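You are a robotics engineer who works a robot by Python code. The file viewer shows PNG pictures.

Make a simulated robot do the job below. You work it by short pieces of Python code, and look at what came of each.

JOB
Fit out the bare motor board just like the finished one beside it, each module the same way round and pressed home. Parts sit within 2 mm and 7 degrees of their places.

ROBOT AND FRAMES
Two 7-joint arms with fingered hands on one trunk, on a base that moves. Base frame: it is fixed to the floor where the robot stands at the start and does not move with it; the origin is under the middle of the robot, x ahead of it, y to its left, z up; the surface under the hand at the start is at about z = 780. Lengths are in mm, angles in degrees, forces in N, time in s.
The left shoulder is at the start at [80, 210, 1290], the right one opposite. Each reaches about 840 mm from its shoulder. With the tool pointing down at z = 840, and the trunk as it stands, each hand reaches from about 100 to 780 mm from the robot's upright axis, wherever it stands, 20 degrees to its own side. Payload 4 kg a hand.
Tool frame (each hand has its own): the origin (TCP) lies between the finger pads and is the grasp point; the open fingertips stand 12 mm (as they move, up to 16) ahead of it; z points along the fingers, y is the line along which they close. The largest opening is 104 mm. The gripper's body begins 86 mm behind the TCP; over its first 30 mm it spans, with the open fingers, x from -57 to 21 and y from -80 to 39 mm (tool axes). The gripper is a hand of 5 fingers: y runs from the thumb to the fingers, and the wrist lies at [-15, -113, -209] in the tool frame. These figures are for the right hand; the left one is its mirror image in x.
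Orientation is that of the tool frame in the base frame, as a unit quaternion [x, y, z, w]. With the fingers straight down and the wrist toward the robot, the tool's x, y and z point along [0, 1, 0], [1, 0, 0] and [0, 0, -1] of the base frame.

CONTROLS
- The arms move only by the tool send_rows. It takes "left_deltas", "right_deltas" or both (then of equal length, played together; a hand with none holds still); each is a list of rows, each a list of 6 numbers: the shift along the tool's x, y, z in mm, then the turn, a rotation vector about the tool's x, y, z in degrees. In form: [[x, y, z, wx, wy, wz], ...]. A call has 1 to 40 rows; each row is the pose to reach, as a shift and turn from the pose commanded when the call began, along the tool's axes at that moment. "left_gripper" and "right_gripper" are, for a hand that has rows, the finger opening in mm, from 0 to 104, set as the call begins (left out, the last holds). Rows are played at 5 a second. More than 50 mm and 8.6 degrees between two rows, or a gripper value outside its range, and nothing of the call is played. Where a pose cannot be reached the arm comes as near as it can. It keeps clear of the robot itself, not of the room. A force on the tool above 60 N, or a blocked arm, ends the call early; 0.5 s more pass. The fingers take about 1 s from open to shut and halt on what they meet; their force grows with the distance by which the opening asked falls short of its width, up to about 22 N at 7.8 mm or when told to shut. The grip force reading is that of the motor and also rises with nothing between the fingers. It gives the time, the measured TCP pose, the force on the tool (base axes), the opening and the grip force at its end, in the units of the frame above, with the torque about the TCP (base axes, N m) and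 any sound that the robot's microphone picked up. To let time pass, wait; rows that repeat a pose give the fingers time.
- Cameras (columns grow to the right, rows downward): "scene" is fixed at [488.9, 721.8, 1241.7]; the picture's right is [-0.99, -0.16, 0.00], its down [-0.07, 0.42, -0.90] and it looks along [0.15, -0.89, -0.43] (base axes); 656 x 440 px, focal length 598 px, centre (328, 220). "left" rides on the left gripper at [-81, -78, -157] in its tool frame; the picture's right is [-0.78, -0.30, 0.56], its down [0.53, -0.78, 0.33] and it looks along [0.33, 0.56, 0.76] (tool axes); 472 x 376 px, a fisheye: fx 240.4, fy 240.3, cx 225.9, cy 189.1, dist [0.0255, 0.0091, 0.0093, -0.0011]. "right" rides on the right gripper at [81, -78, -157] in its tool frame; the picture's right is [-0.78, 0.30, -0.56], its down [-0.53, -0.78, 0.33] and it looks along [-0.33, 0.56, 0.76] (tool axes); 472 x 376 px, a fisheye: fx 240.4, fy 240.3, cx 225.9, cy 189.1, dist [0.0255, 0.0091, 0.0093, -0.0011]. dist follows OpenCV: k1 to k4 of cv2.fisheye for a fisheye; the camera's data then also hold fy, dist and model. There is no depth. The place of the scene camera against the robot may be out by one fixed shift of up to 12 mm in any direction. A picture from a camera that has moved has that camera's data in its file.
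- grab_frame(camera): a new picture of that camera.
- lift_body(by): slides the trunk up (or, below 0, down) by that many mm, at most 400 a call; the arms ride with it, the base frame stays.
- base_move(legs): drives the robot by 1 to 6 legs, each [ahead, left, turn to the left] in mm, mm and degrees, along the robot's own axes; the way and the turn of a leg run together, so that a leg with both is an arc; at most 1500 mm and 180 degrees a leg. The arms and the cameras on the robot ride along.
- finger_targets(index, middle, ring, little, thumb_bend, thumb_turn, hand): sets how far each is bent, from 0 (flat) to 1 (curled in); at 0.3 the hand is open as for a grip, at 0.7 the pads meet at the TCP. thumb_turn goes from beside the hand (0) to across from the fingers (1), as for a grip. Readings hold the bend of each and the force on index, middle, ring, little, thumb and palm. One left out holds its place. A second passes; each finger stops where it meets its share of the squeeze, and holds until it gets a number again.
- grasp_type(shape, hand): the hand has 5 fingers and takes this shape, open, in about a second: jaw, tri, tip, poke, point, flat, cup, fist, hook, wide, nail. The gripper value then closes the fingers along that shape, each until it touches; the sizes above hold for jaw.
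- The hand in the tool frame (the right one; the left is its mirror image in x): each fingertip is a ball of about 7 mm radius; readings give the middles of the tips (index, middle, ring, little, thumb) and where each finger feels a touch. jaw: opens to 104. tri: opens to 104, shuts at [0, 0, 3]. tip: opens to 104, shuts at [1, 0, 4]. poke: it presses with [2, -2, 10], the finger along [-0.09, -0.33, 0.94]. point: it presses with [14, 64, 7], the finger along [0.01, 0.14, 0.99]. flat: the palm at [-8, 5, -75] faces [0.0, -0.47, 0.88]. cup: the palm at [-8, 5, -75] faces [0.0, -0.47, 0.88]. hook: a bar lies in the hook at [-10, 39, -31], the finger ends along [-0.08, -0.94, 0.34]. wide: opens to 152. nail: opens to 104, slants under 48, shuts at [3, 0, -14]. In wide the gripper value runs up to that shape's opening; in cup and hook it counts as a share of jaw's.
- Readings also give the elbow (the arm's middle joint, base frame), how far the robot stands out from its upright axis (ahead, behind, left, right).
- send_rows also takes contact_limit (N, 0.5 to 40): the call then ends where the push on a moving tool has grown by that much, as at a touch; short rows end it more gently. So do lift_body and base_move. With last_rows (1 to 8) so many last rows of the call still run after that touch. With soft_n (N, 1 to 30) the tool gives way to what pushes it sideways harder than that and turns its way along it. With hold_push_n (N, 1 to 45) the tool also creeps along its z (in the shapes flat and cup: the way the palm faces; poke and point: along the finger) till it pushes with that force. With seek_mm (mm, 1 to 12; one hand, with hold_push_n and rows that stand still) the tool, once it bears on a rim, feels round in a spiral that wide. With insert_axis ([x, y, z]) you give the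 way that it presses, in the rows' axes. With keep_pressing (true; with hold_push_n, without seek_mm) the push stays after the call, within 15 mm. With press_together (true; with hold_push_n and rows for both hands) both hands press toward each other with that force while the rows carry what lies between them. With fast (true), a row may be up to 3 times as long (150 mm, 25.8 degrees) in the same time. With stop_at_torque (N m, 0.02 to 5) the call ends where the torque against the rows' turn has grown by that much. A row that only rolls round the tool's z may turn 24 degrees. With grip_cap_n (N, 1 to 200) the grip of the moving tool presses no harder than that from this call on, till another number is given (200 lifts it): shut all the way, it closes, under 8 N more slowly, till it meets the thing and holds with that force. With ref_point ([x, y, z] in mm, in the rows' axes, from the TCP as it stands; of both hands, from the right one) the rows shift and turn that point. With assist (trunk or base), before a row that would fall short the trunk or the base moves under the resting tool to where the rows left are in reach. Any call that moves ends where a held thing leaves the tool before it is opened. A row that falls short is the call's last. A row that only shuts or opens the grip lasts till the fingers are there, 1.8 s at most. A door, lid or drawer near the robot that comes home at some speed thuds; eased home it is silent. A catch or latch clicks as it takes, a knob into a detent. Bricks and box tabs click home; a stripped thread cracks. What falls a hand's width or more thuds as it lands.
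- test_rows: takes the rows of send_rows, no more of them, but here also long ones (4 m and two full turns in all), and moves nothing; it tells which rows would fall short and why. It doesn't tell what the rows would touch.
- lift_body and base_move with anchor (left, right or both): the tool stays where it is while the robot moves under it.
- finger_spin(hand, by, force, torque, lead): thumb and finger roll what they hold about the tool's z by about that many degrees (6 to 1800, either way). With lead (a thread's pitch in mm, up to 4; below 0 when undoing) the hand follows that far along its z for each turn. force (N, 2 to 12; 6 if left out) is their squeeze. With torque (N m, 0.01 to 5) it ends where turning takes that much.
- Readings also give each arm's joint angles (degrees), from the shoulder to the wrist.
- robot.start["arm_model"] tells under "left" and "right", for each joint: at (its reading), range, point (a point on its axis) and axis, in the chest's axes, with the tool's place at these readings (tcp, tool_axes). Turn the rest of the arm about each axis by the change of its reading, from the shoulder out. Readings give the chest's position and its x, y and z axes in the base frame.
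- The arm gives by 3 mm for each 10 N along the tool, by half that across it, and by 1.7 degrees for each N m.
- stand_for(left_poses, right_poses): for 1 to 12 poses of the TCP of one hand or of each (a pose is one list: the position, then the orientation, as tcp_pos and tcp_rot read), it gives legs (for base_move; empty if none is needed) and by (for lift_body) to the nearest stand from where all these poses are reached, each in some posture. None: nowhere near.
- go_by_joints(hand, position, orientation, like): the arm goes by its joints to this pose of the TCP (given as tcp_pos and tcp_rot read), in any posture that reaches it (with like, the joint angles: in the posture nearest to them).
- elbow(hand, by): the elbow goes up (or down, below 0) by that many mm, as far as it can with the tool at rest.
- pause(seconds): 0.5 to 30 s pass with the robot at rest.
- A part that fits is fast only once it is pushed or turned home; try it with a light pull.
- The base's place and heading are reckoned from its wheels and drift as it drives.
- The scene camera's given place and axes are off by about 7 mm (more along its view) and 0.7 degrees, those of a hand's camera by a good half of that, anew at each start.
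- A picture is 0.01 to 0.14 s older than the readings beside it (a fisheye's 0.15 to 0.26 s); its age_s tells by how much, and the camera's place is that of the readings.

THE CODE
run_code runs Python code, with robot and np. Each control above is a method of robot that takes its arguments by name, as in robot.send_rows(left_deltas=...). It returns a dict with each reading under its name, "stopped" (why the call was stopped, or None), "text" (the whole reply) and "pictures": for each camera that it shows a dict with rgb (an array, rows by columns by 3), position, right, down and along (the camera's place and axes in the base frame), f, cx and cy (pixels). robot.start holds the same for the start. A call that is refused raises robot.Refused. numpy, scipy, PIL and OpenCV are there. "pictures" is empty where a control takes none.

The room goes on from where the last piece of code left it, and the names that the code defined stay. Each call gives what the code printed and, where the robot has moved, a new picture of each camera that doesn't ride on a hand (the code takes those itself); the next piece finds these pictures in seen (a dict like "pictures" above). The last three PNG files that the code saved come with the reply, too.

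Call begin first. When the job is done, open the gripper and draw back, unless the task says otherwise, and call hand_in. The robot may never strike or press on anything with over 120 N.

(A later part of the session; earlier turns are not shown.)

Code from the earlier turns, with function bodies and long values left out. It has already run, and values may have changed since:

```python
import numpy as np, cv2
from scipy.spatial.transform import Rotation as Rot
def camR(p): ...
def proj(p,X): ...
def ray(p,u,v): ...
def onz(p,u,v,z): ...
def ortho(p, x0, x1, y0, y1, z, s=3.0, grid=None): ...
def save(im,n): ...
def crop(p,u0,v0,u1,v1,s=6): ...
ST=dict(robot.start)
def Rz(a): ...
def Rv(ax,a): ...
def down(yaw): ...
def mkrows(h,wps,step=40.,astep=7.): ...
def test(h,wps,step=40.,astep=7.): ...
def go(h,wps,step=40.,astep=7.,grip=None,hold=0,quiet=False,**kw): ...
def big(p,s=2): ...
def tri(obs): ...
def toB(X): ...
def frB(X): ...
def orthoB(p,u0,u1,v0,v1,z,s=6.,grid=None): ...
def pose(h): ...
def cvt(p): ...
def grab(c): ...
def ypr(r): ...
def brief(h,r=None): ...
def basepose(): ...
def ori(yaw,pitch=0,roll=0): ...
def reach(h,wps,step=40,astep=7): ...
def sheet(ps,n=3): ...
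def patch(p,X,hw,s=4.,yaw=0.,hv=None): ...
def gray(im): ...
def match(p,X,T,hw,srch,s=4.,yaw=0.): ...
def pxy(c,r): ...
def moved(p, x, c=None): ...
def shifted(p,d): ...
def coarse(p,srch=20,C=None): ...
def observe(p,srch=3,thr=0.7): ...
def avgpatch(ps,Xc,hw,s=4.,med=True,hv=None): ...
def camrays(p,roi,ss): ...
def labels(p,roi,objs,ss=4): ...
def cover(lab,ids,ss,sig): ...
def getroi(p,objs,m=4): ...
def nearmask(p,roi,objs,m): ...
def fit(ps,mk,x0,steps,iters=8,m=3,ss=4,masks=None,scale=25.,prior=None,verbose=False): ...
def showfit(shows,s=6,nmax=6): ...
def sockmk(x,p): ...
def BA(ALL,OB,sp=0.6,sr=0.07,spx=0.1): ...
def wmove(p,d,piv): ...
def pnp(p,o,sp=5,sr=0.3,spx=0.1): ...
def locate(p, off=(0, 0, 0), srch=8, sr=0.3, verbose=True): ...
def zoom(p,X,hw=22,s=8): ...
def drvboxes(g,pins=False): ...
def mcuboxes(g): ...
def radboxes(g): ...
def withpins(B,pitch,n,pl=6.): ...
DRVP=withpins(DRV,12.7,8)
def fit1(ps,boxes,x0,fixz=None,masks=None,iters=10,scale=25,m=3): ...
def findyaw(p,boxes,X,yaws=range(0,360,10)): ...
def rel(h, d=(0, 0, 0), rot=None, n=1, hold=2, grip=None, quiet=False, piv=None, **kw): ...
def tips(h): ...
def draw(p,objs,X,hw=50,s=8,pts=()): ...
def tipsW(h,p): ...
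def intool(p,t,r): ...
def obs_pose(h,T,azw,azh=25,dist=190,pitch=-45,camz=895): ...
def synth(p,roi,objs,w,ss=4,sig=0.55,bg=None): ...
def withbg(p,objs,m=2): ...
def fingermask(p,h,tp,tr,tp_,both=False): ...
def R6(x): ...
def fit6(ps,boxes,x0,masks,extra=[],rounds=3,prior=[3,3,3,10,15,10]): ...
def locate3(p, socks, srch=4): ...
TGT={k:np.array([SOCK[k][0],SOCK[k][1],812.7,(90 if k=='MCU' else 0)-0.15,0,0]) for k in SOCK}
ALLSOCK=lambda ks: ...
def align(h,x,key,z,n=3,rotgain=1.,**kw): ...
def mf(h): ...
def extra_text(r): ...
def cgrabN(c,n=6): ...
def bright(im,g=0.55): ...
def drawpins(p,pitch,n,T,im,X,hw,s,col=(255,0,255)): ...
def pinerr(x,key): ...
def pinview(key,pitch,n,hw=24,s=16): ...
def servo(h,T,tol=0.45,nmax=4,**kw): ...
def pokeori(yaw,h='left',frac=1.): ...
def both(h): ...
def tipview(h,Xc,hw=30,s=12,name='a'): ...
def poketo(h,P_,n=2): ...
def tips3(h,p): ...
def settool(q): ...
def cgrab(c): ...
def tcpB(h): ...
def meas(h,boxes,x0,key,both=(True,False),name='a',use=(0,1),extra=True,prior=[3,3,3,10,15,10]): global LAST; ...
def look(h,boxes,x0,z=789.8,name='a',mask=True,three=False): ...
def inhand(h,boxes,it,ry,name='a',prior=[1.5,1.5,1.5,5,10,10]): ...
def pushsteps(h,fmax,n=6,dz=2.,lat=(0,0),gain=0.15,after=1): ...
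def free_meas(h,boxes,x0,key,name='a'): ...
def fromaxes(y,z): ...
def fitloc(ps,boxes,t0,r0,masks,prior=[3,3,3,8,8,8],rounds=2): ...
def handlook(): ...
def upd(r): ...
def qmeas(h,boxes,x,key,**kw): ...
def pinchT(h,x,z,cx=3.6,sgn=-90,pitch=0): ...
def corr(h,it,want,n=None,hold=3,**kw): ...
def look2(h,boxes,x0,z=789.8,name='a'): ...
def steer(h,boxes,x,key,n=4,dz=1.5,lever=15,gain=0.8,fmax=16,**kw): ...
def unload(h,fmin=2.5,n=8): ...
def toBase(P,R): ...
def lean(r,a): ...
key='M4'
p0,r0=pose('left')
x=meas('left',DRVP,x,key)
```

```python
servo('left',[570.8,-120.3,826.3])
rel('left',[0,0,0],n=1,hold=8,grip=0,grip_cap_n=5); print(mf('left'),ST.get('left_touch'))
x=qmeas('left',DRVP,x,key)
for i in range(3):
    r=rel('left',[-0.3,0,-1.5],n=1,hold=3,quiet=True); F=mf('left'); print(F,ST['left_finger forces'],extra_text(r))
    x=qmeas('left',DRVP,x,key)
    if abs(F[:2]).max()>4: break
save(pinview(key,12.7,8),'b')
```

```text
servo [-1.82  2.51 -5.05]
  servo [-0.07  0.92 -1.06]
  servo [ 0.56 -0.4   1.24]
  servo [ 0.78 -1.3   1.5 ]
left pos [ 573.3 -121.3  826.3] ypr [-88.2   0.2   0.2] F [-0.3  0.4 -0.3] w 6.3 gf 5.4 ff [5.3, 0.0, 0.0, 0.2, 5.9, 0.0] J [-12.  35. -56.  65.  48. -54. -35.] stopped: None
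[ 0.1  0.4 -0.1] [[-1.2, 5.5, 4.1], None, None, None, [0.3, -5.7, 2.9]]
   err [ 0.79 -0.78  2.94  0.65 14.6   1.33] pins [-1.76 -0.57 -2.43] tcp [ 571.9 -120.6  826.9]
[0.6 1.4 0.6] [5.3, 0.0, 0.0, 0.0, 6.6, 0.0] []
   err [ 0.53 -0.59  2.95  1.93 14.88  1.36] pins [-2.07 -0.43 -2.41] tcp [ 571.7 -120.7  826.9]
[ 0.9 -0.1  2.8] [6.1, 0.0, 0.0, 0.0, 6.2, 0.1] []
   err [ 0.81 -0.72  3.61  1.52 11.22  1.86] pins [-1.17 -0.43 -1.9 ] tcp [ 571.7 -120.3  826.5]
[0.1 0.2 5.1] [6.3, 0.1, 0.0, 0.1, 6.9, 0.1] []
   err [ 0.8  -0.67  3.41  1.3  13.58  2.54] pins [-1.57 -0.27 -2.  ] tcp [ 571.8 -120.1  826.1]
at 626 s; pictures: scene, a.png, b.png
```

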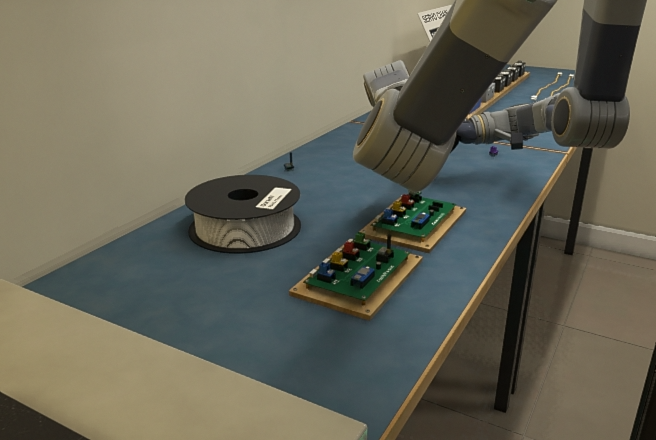

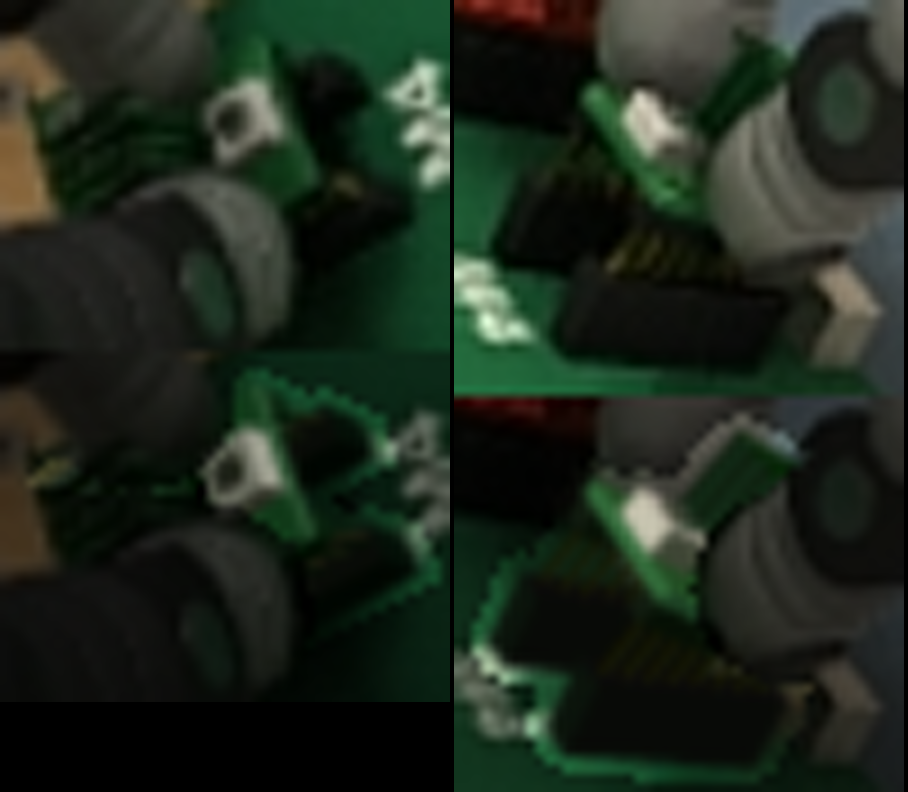

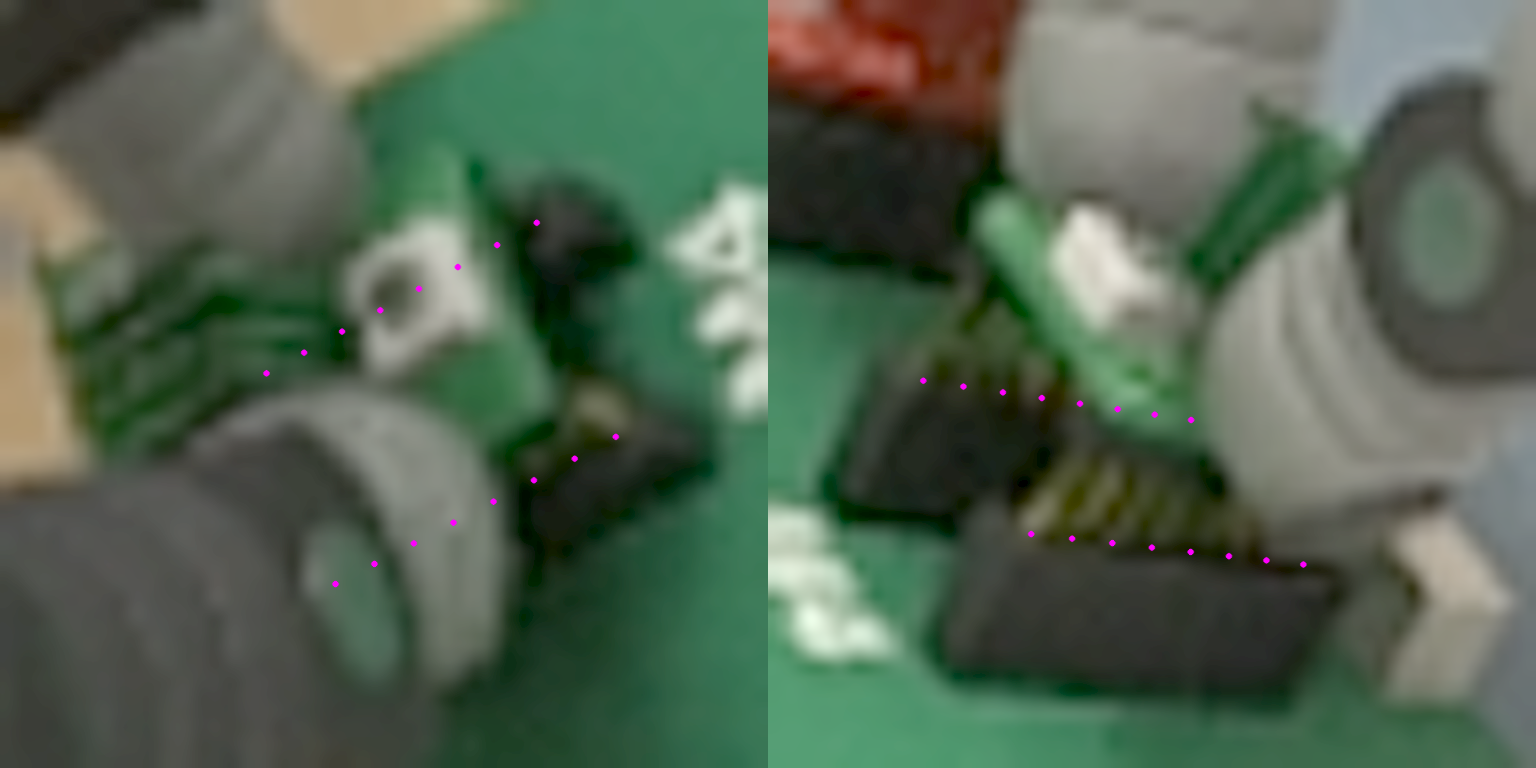

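```python
REFP=LAST['qs'][1]
def strip(Xc,hw=22,s=10):
    q=dict(REFP); q['rgb']=cgrab('right')['rgb']
    im=bright(zoom(q,Xc,hw,s)).copy()
    for k in range(0,im.shape[0],4*s): im[k,:]=im[k,:]//2+100
    return im
Xc=[*TGT[key][:2],815]
ims=[strip(Xc)]
for i in range(3):
    r=rel('left',[-0.5,0,-1.5],n=1,hold=3,quiet=True); F=mf('left'); print(F,ST['left_finger forces'],ST.get('left_touch'),extra_text(r))
    x=qmeas('left',DRVP,[x[0],x[1],x[2],1,8,1],key); ims.append(strip(Xc))
    if abs(F[:2]).max()>4: break
save(np.hstack(ims),'b')
```

```text
[0.7 0.4 7.7] [6.5, 0.1, 0.0, 0.0, 7.9, 0.1] [[-1.0, 4.9, 4.0], None, None, None, [0.2, -6.0, 4.0]] []
   err [ 0.78 -0.65  3.45  1.49 13.37  3.44] pins [-1.57 -0.1  -1.96] tcp [ 571.8 -120.4  825.4]
[2.5 1.6 9.6] [6.5, 0.0, 0.1, 0.0, 8.1, 0.0] [[-1.2, 5.0, 3.8], None, None, None, [0.4, -7.0, 3.7]] []
   err [ 1.29 -0.49  2.83  1.18 16.05  2.74] pins [-1.51 -0.06 -2.46] tcp [ 572.  -120.4  824.7]
[ 2.3  1.6 10. ] [6.1, 0.0, 0.1, 0.0, 8.4, 0.0] [[-1.0, 5.5, 4.7], None, None, None, [0.4, -7.3, 4.1]] []
   err [ 1.26 -0.67  2.81  0.22 16.3   1.45] pins [-1.57 -0.42 -2.49] tcp [ 572.1 -120.6  824.2]
at 629 s; pictures: scene, a.png, b.png
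```

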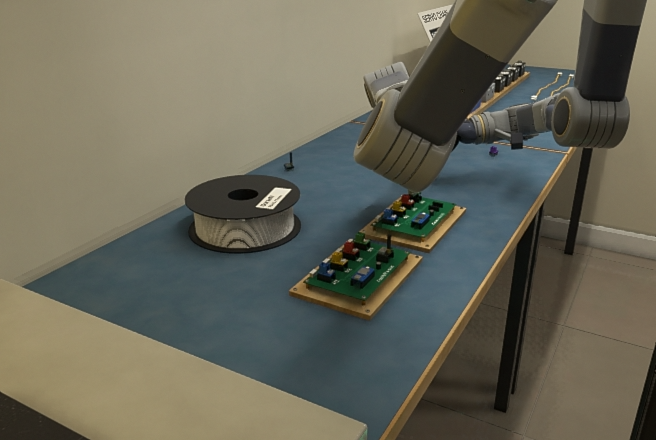

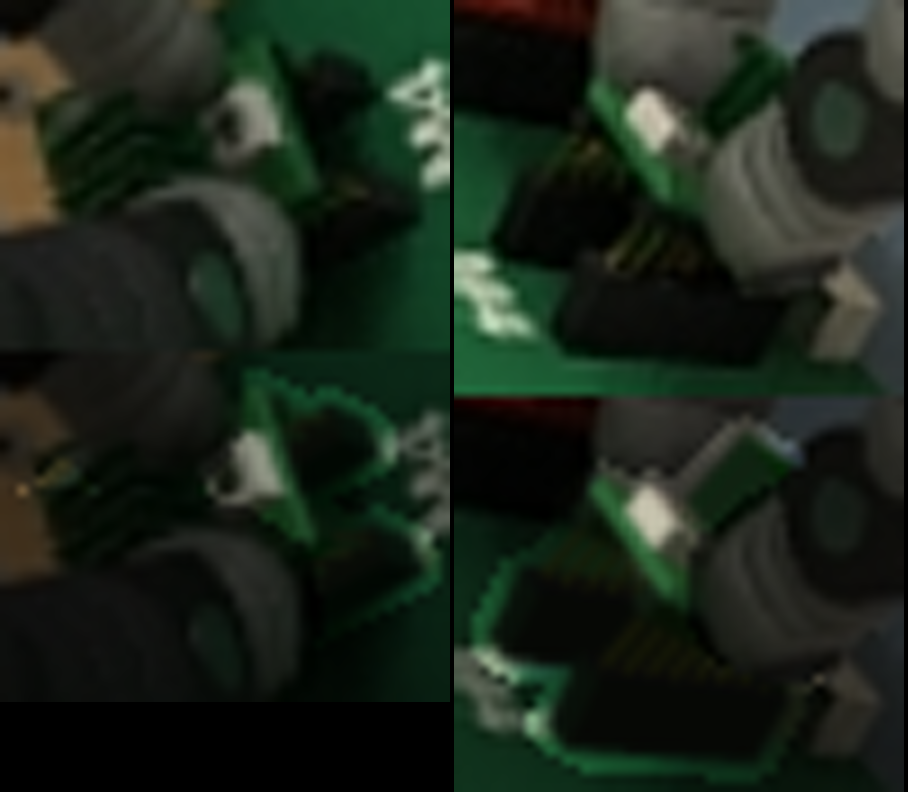

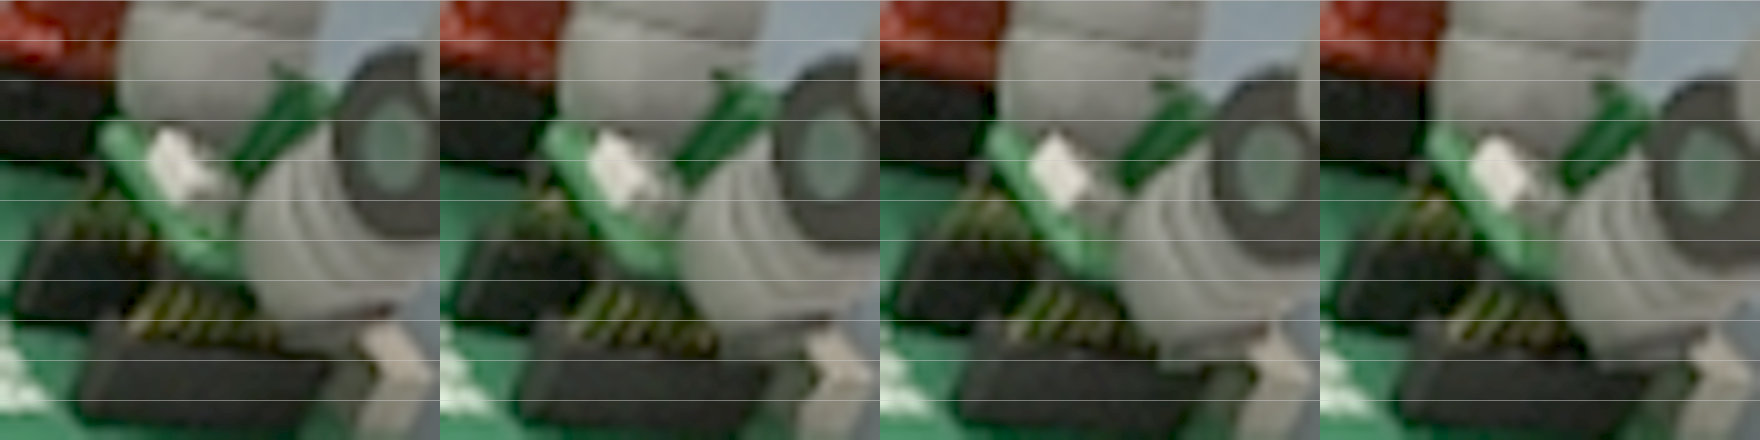

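```python
unload('left',fmin=1.8)
rel('left',[0.5,0,0],n=1,hold=4,grip=22)
rel('left',[3,0,16],n=2,hold=4,quiet=True)
x=meas('left',DRVP,[572.3,-119.6,815.8,1,14,2],key)
save(pinview(key,12.7,8),'b')
```

```text
unload [2.4 1.7 7. ]
 unload [1.6 0.1 3.3]
 unload [ 2.3 -0.8  1.7]
left pos [ 573.3 -119.1  823.8] ypr [-88.2   0.2   0.2] F [-0.2 -0.3  0.2] w 19.6 gf 0.0 ff [0.1, 0.1, 0.0, 0.0, 0.0, 0.1] J [-12.  34. -56.  64.  48. -54. -35.] stopped: None
locate n 12 corr [-0.53 -2.04  0.39 -0.04 -0.04 -0.01] err 0.08 0.23
 feats ['M1', 'M2', 'M3', 'M4'] [-1.01  1.02 -0.48 -0.01  0.   -0.01] [0.07 0.09 0.02 0.01]
module [ 572.38 -119.4   815.82    2.11   11.72    2.71] err [ 1.22 -0.32  3.12  2.26 11.72  2.71] pins [-0.84  0.08 -2.35] rms 7.3 tcp [ 574.95 -119.79  841.02] in tool [-2.66 -0.45 25.19]
at 635 s; pictures: scene, a.png, b.png
```

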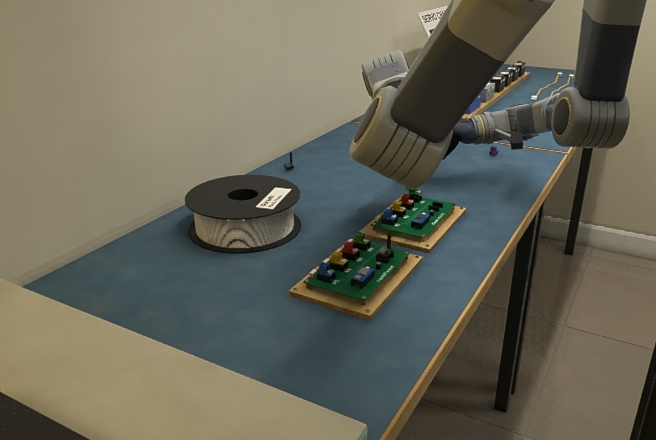

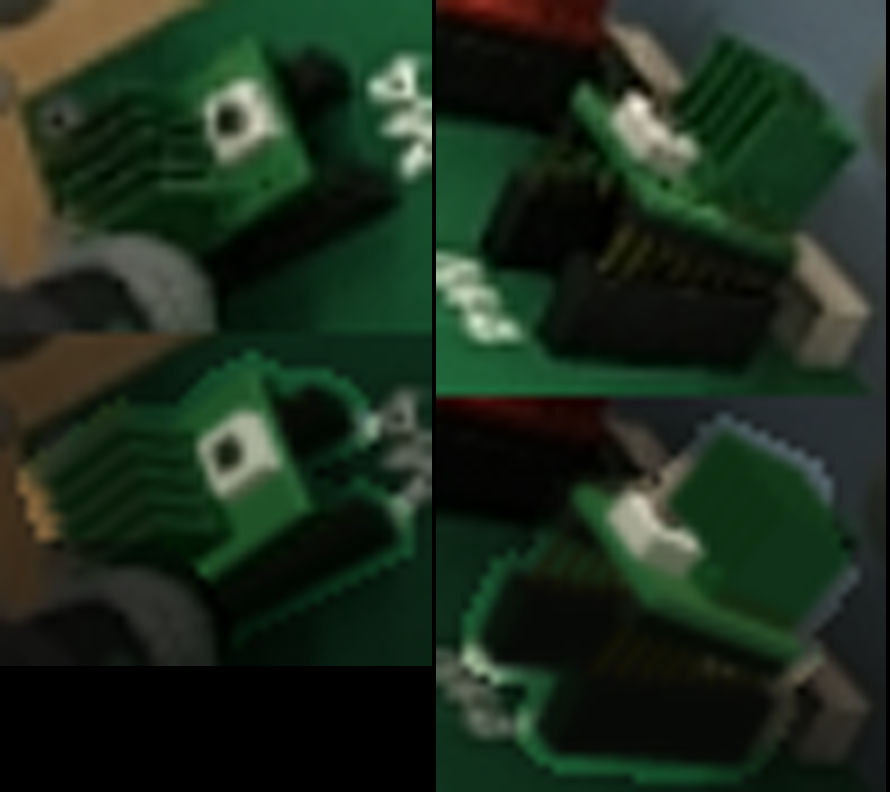

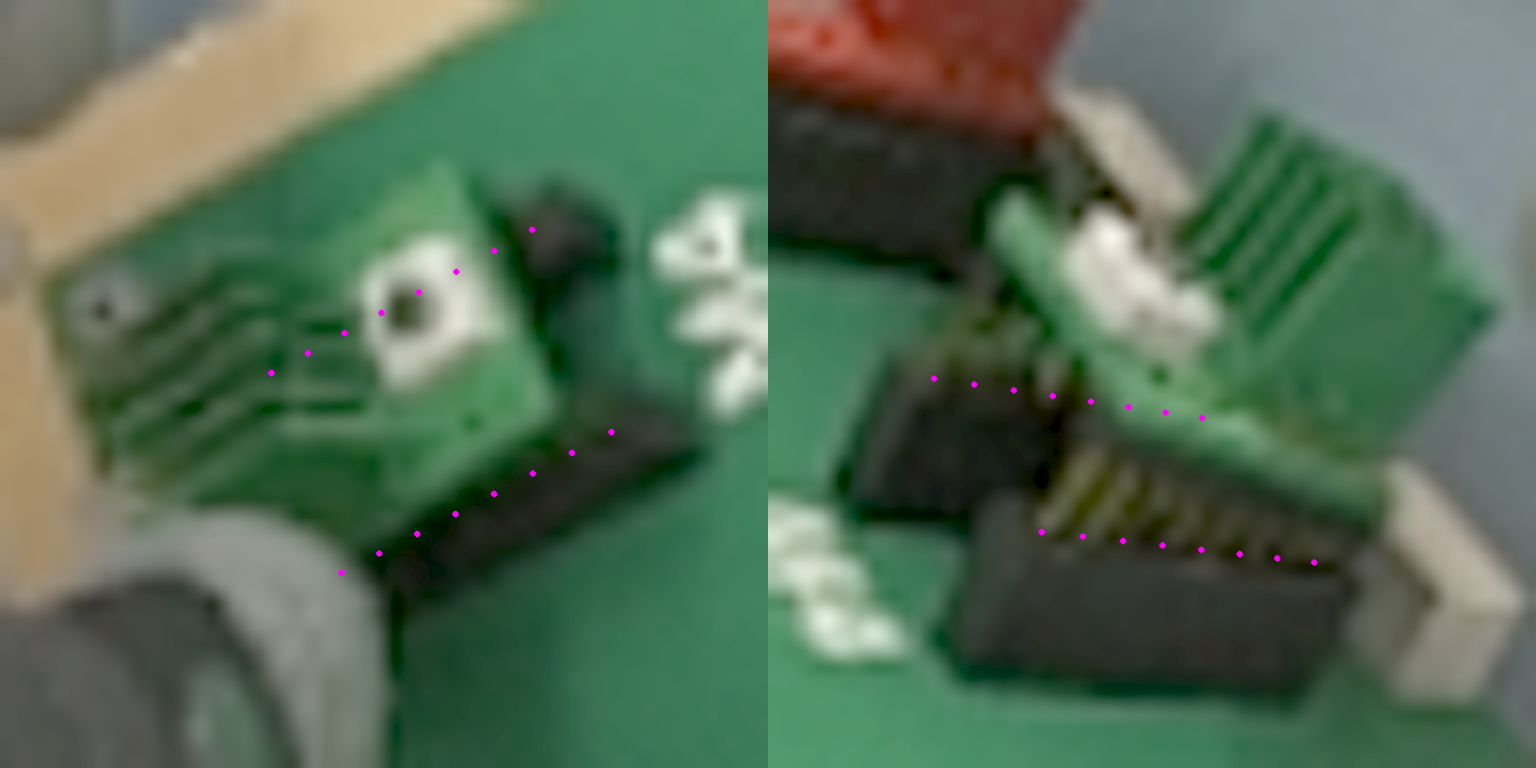

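```python
xm=x.copy()
r=Rot.from_rotvec([0,np.radians(11),0])*ori(-86.5)
c=xm[:3]+R6(xm).apply([5.5,0,6.0])
T=c-r.apply([-0.5,-0.5,3.7]); print(T)
p0,r0=pose('left'); tp=LAST['tp']
go('left',[(p0+(T+r.apply([0,0,-12])-tp),r)],astep=4,hold=3)
servo('left',T,tol=0.7,nmax=3)
x=meas('left',DRVP,xm,key)
save(np.hstack([bright(zoom(q,[575,-119,818],36,10),.7) for q in LAST['qs']]),'b')
```

```text
[ 580.20969316 -119.90980351  824.10710599]
left pos [ 583.9 -118.6  835.1] ypr [-86.5   0.7 -11. ] F [-0.1  0.2  0.5] w 19.6 gf 0.0 ff [0.0, 0.0, 0.1, 0.1, 0.0, 0.0] J [-15.  40. -51.  55.  61. -60. -38.] stopped: None
  servo [ -1.12   0.27 -11.44]
  servo [-1.13 -0.05 -4.47]
  servo [ 0.23 -0.75  3.56]
locate n 11 corr [-1.12 -2.26 -3.09 -0.06 -0.02 -0.01] err 0.08 0.19
 feats ['M1', 'M2', 'M3', 'M4'] [-0.99  1.01 -0.47 -0.01  0.   -0.01] [0.06 0.09 0.04 0.02]
module [ 572.31 -119.47  815.87    2.21   10.87    2.41] err [ 1.15 -0.39  3.17  2.36 10.87  2.41] pins [-0.76 -0.04 -2.34] rms 7.0 tcp [ 579.12 -119.51  820.7 ] in tool [-5.75 -0.4   6.04]
at 637 s; pictures: scene, a.png, b.png
```

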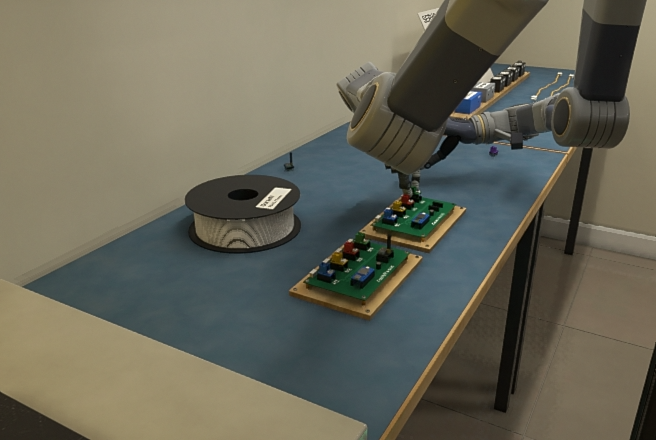

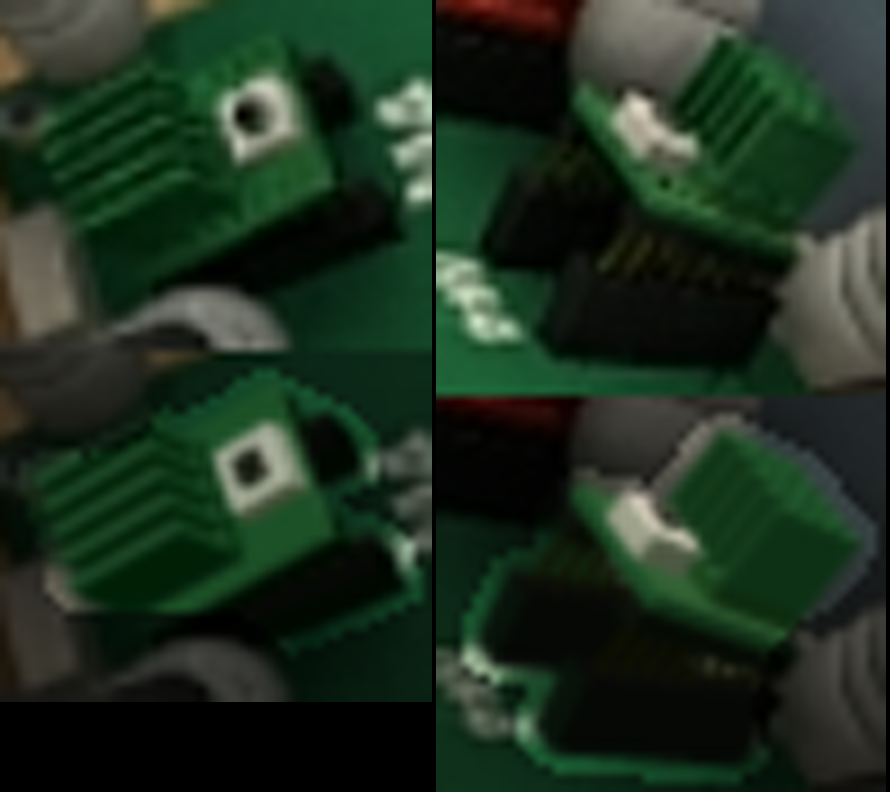

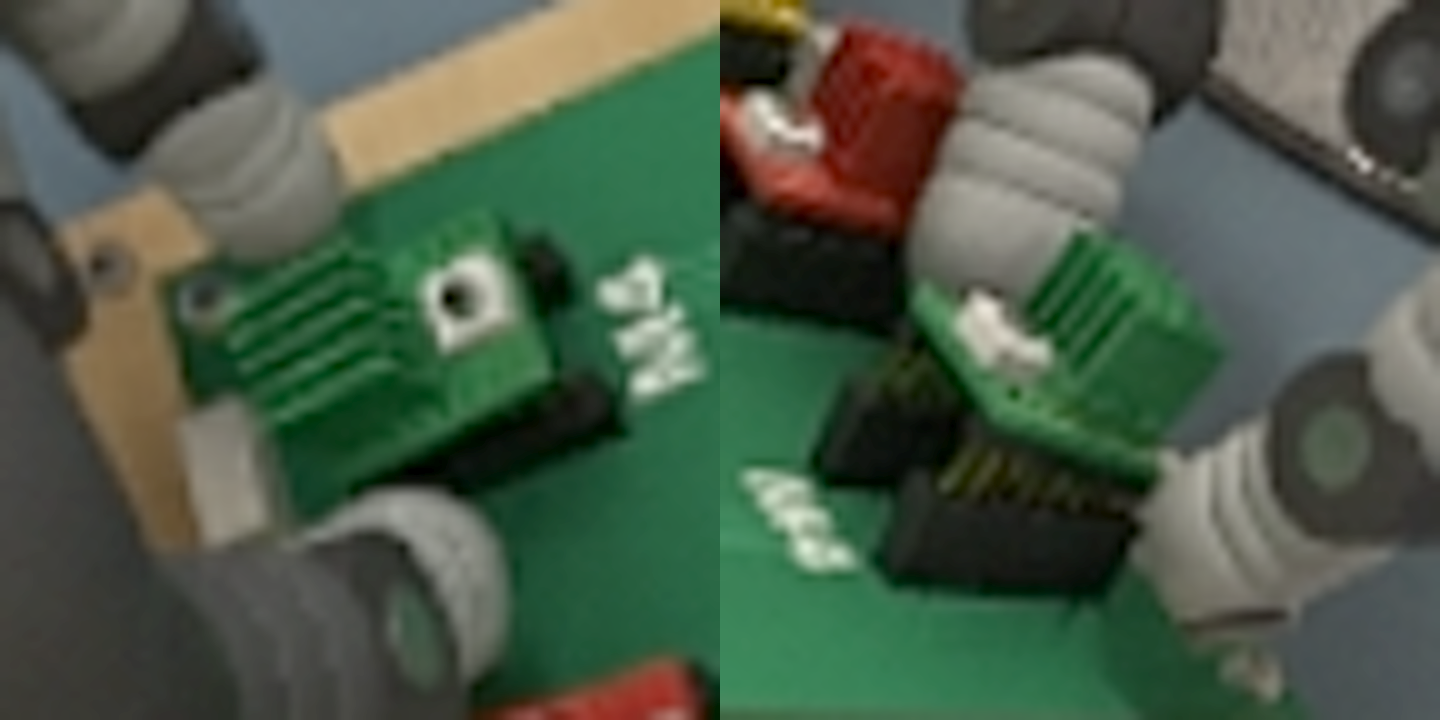

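```python
rel('left',[0,0,0],n=1,hold=2,quiet=True)
tp,q,p=tcpB('left'); print(tp.round(2),T.round(2))
if abs(tp-T).max()>0.8:
    rel('left',T-tp,n=1,hold=3,quiet=True); tp,q,p=tcpB('left'); print(tp.round(2))
rel('left',[0,0,0],n=1,hold=8,grip=0,grip_cap_n=7); print(mf('left'),ST.get('left_touch'))
x=qmeas('left',DRVP,x,key); REFP=LAST['qs'][1]
ims=[strip(Xc)]
PIV=np.array([TGT[key][0]-9.3,TGT[key][1],807.8])
for i in range(3):
    piv=pose('left')[0]+(PIV-LAST['tp'])
    r=rel('left',[0,0,0.4],rot=Rot.from_rotvec([0,np.radians(-3.7),0]),piv=piv,n=2,hold=3,quiet=True); F=mf('left'); print(F,ST['left_finger forces'],extra_text(r))
    x=qmeas('left',DRVP,x,key); ims.append(strip(Xc))
    if abs(F[:2]).max()>4: break
save(np.hstack(ims),'b')
```

```text
[ 579.21 -119.56  822.85] [ 580.21 -119.91  824.11]
[ 581.32 -119.97  824.17]
left pos [ 582.1 -119.5  823.2] ypr [-86.5   0.7 -11. ] F [ 0.2 -1.6  0.5] w 6.9 gf 6.9 ff [7.2, 0.0, 0.0, 0.0, 6.2, 0.0] J [-16.  40. -50.  53.  61. -58. -40.] stopped: None
[ 0.6 -0.7  0. ] [[-1.2, 4.5, 4.2], None, None, None, [0.4, -7.1, 3.3]]
   err [ 0.98 -0.5   3.3   1.67 10.74  1.56] pins [-0.91 -0.27 -2.22] tcp [ 581.2 -120.2  823.8]
[ 1.3  0.4 -1. ] [6.2, 0.0, 0.0, 0.0, 6.7, 0.0] []
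   err [ 0.28 -0.47  4.13  1.12  4.52  2.66] pins [-0.52 -0.01 -1.53] tcp [ 579.5 -120.7  825.6]
[-0.1  0.  -0.8] [6.5, 0.1, 0.0, 0.1, 6.6, 0.1] []
   err [ 0.09 -0.38  4.99  0.29  1.49  1.58] pins [-0.18 -0.1  -0.7 ] tcp [ 579.  -120.5  826.9]
[-0.1 -0.2 -0.4] [6.6, 0.0, 0.0, 0.0, 6.3, 0.0] []
   err [-0.53 -0.38  6.62  0.43 -1.49  1.66] pins [-0.27 -0.09  0.93] tcp [ 577.9 -120.5  828.6]
at 645 s; pictures: scene, a.png, b.png
```

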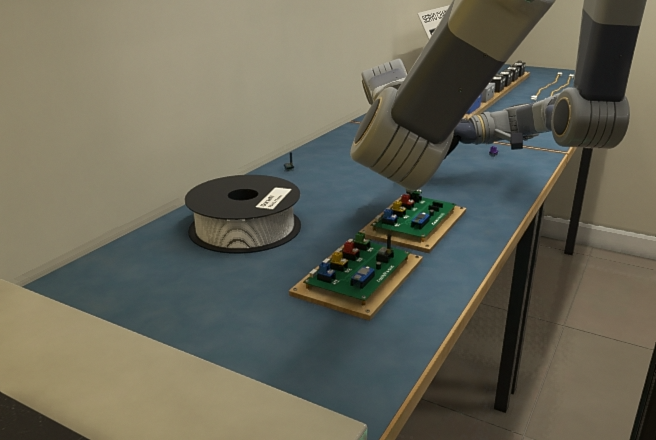

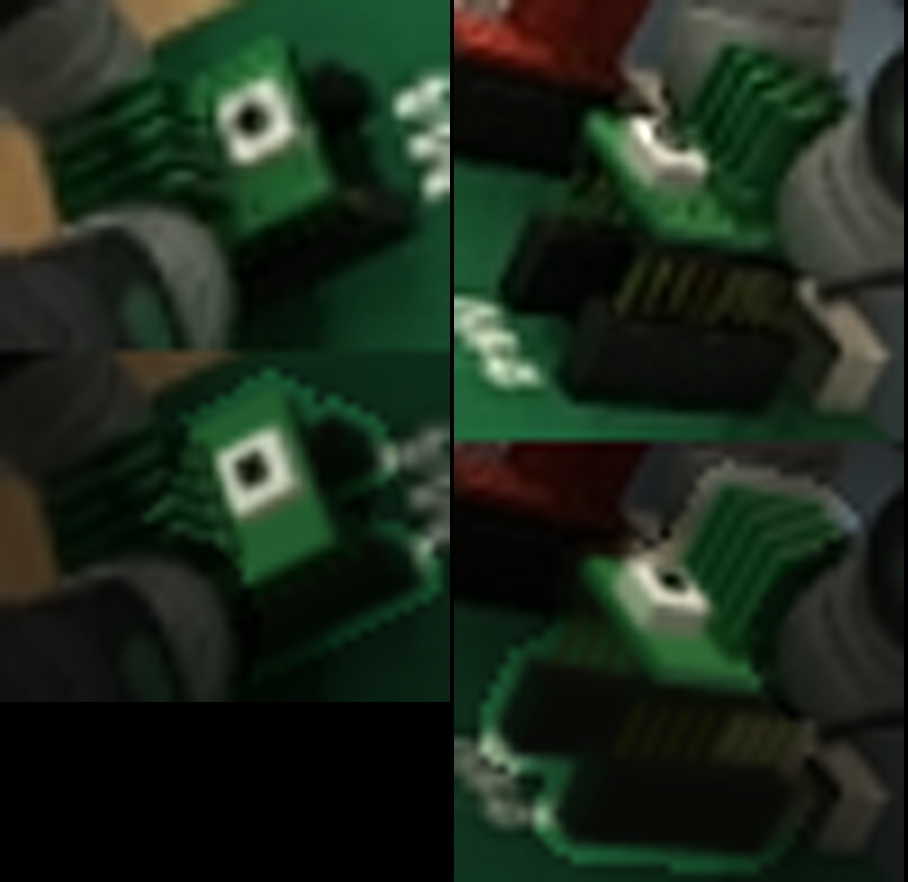

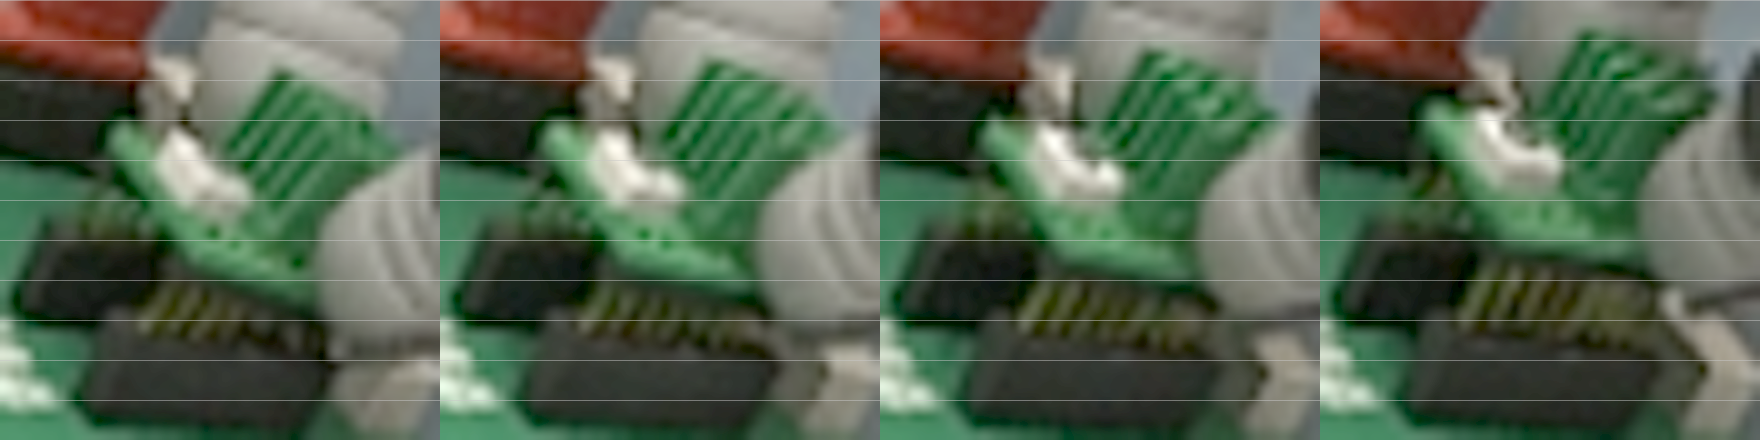

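```python
TG0=TGT[key].copy()
def alignTo(h,x,want,z,rotgain=1.,n=2,**kw):
    dR=R6(want)*R6(x).inv(); dR=Rot.from_rotvec(dR.as_rotvec()*rotgain)
    p,_=pose(h); piv=p+(x[:3]-LAST['tp'])
    rel(h,[want[0]-x[0],want[1]-x[1],z-x[2]],dR,n=n,piv=piv,**kw)
    return np.array([want[0],want[1],z,*(dR*R6(x)).as_euler('ZYX',degrees=True)])
want=TG0+[-0.1,-0.3,0,-1.0,-1.0,0]
x=alignTo('left',x,want,820.5,hold=3,quiet=True)
x=qmeas('left',DRVP,x,key)
x=alignTo('left',x,want,819.3,rotgain=0.5,n=1,hold=3,quiet=True); print(mf('left'))
x=qmeas('left',DRVP,x,key)
for i in range(3):
    rel('left',[0,0,-0.9],n=1,hold=3,quiet=True); F=mf('left'); print(F,ST['left_finger forces'])
    x=qmeas('left',DRVP,x,key)
    if F[2]>2: break
save(pinview(key,12.7,8),'b')
```

```text
err [-0.21 -0.31  7.44  3.25 -0.53  0.66] pins [-0.12 -0.19  1.74] tcp [ 578.4 -119.8  829.9]
[-0.5  0.2  0.4]
   err [-0.68 -0.33  6.85  1.2   0.29  0.13] pins [-0.74 -0.31  1.15] tcp [ 578.  -120.1  829. ]
[-0.1  0.2  1.1] [7.5, 0.1, 0.0, 0.0, 7.4, 0.0]
   err [-0.99 -0.38  6.56 -1.77  0.39 -0.02] pins [-1.06 -0.38  0.86] tcp [ 577.5 -120.6  828.6]
[ 0.4 -0.7  1.3] [7.7, 0.0, 0.0, 0.0, 7.1, 0.0]
   err [-0.9  -0.08  6.41 -1.56  2.03 -0.44] pins [-1.26 -0.15  0.71] tcp [ 577.8 -120.2  828.1]
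[ 0.6 -1.2  2.3] [8.2, 0.1, 0.0, 0.0, 6.7, 0.0]
   err [-1.07 -0.17  5.37 -1.83  3.1   0.22] pins [-1.61 -0.11 -0.32] tcp [ 577.5 -120.3  826.8]
at 650 s; pictures: scene, a.png, b.png
```

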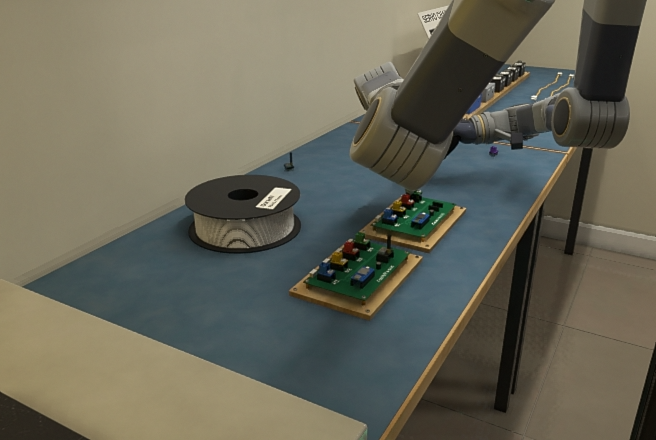

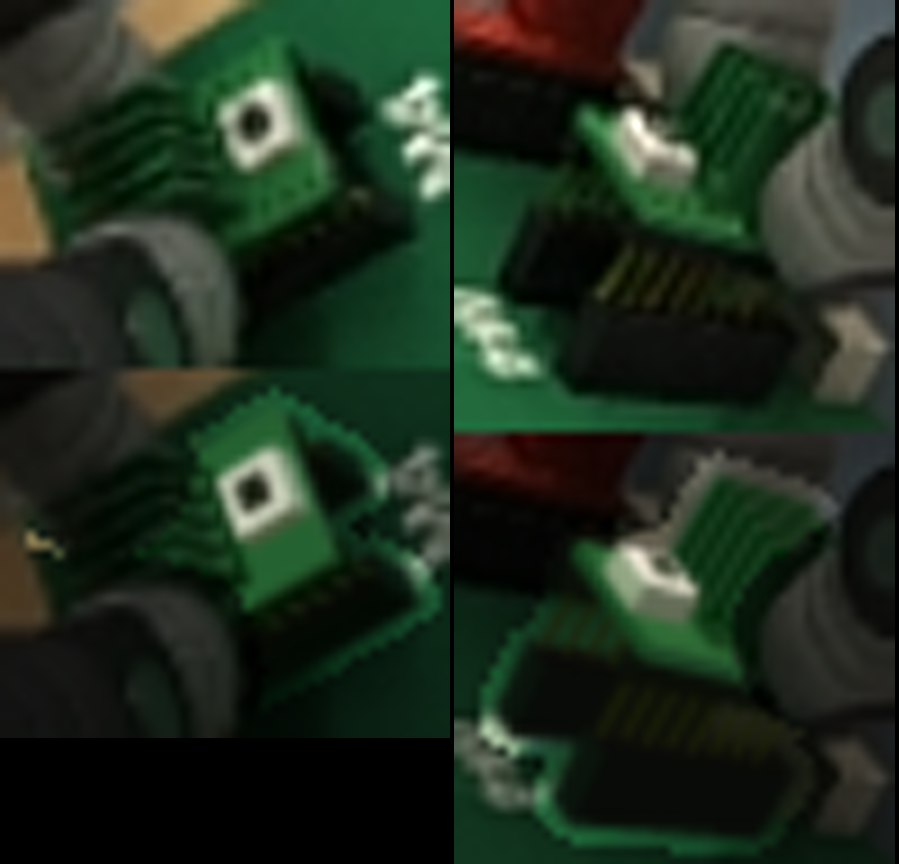

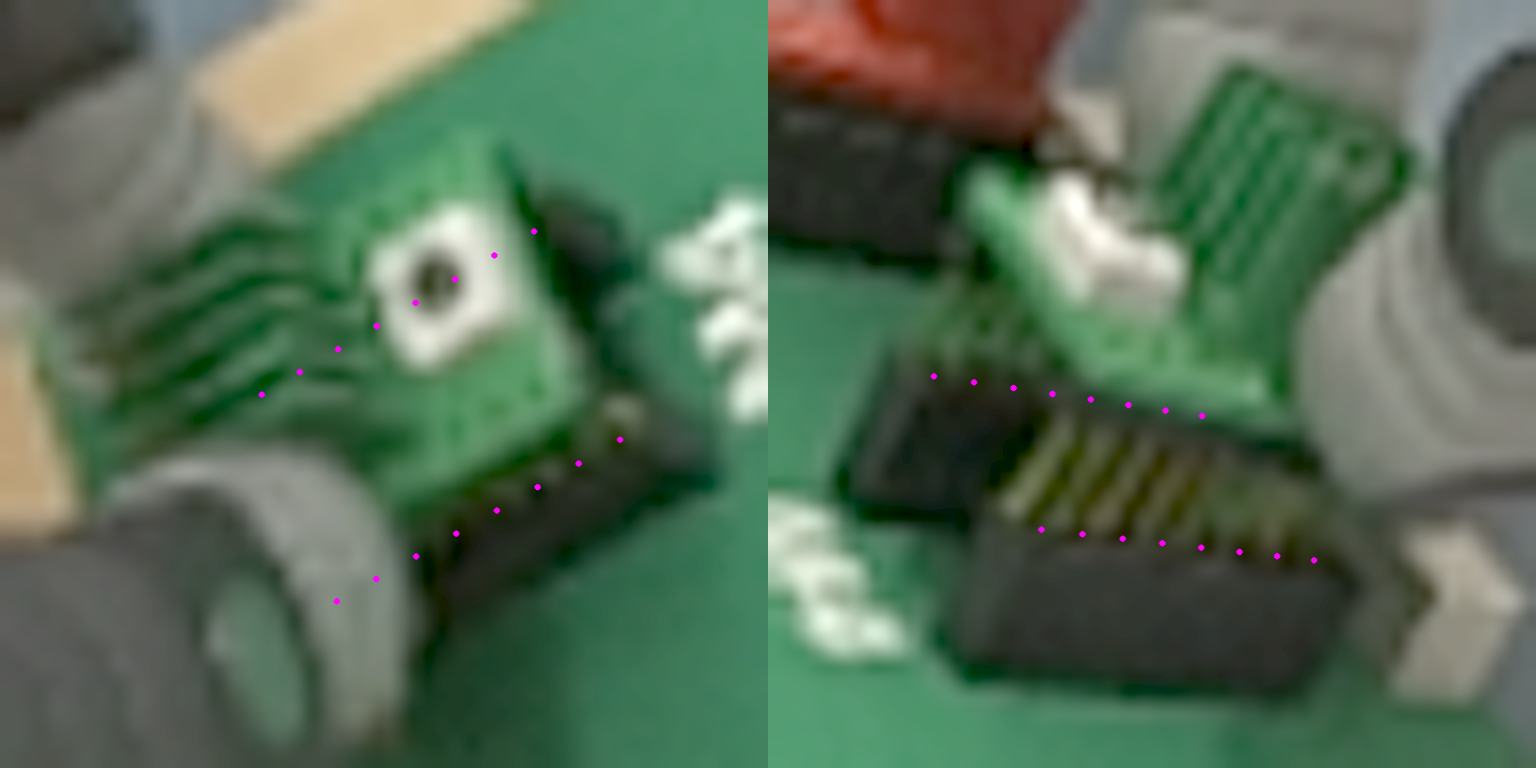

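```python
rel('left',[0,0,2.5],n=1,hold=3,quiet=True); print(mf('left'))
x=qmeas('left',DRVP,x,key)
want=TG0+[0.1,-0.3,0,-1.0,-1.5,0]
x=alignTo('left',x,want,820.3,rotgain=0.8,hold=4,quiet=True)
x=qmeas('left',DRVP,x,key)
for i in range(5):
    e=pinerr(x,key)
    rel('left',[0.7*(0.1-e[0]),0.5*(-0.3-e[1]),-0.9],n=1,hold=3,quiet=True); F=mf('left'); print(F,ST['left_finger forces'])
    x=qmeas('left',DRVP,x,key)
    if F[2]>1.8: break
save(pinview(key,12.7,8),'b')
```

```text
[-0.4 -0.9 -0. ]
   err [-1.2  -0.08  6.14 -1.15  1.11 -0.37] pins [-1.39 -0.15  0.44] tcp [ 577.4 -120.2  828.2]
   err [ 0.54 -0.19  8.13 -1.83 -1.09  1.65] pins [0.75 0.09 2.44] tcp [ 578.6 -120.6  830.7]
[0.3 0.5 0. ] [7.0, 0.0, 0.0, 0.1, 7.3, 0.0]
   err [ 0.07 -0.43  7.5  -3.13 -0.94  1.36] pins [ 0.25 -0.2   1.8 ] tcp [ 578.1 -121.1  829.9]
[0.2 0.2 0.2] [7.0, 0.0, 0.1, 0.0, 7.4, 0.0]
   err [ 0.21 -0.35  7.1  -2.07 -0.54  1.17] pins [ 0.31 -0.15  1.41] tcp [ 578.5 -121.   829.3]
[ 0.1 -0.2  1. ] [7.3, 0.0, 0.1, 0.1, 7.3, 0.0]
   err [ 0.03 -0.38  6.67 -1.61 -0.4   0.47] pins [ 0.1  -0.3   0.97] tcp [ 578.4 -120.7  828.9]
[0.7 0.6 2.1] [7.1, 0.0, 0.0, 0.0, 8.0, 0.0]
   err [-0.27 -0.35  6.08 -1.62  0.29  1.54] pins [-0.31 -0.08  0.39] tcp [ 578.  -121.   827.9]
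at 655 s; pictures: scene, a.png, b.png
```

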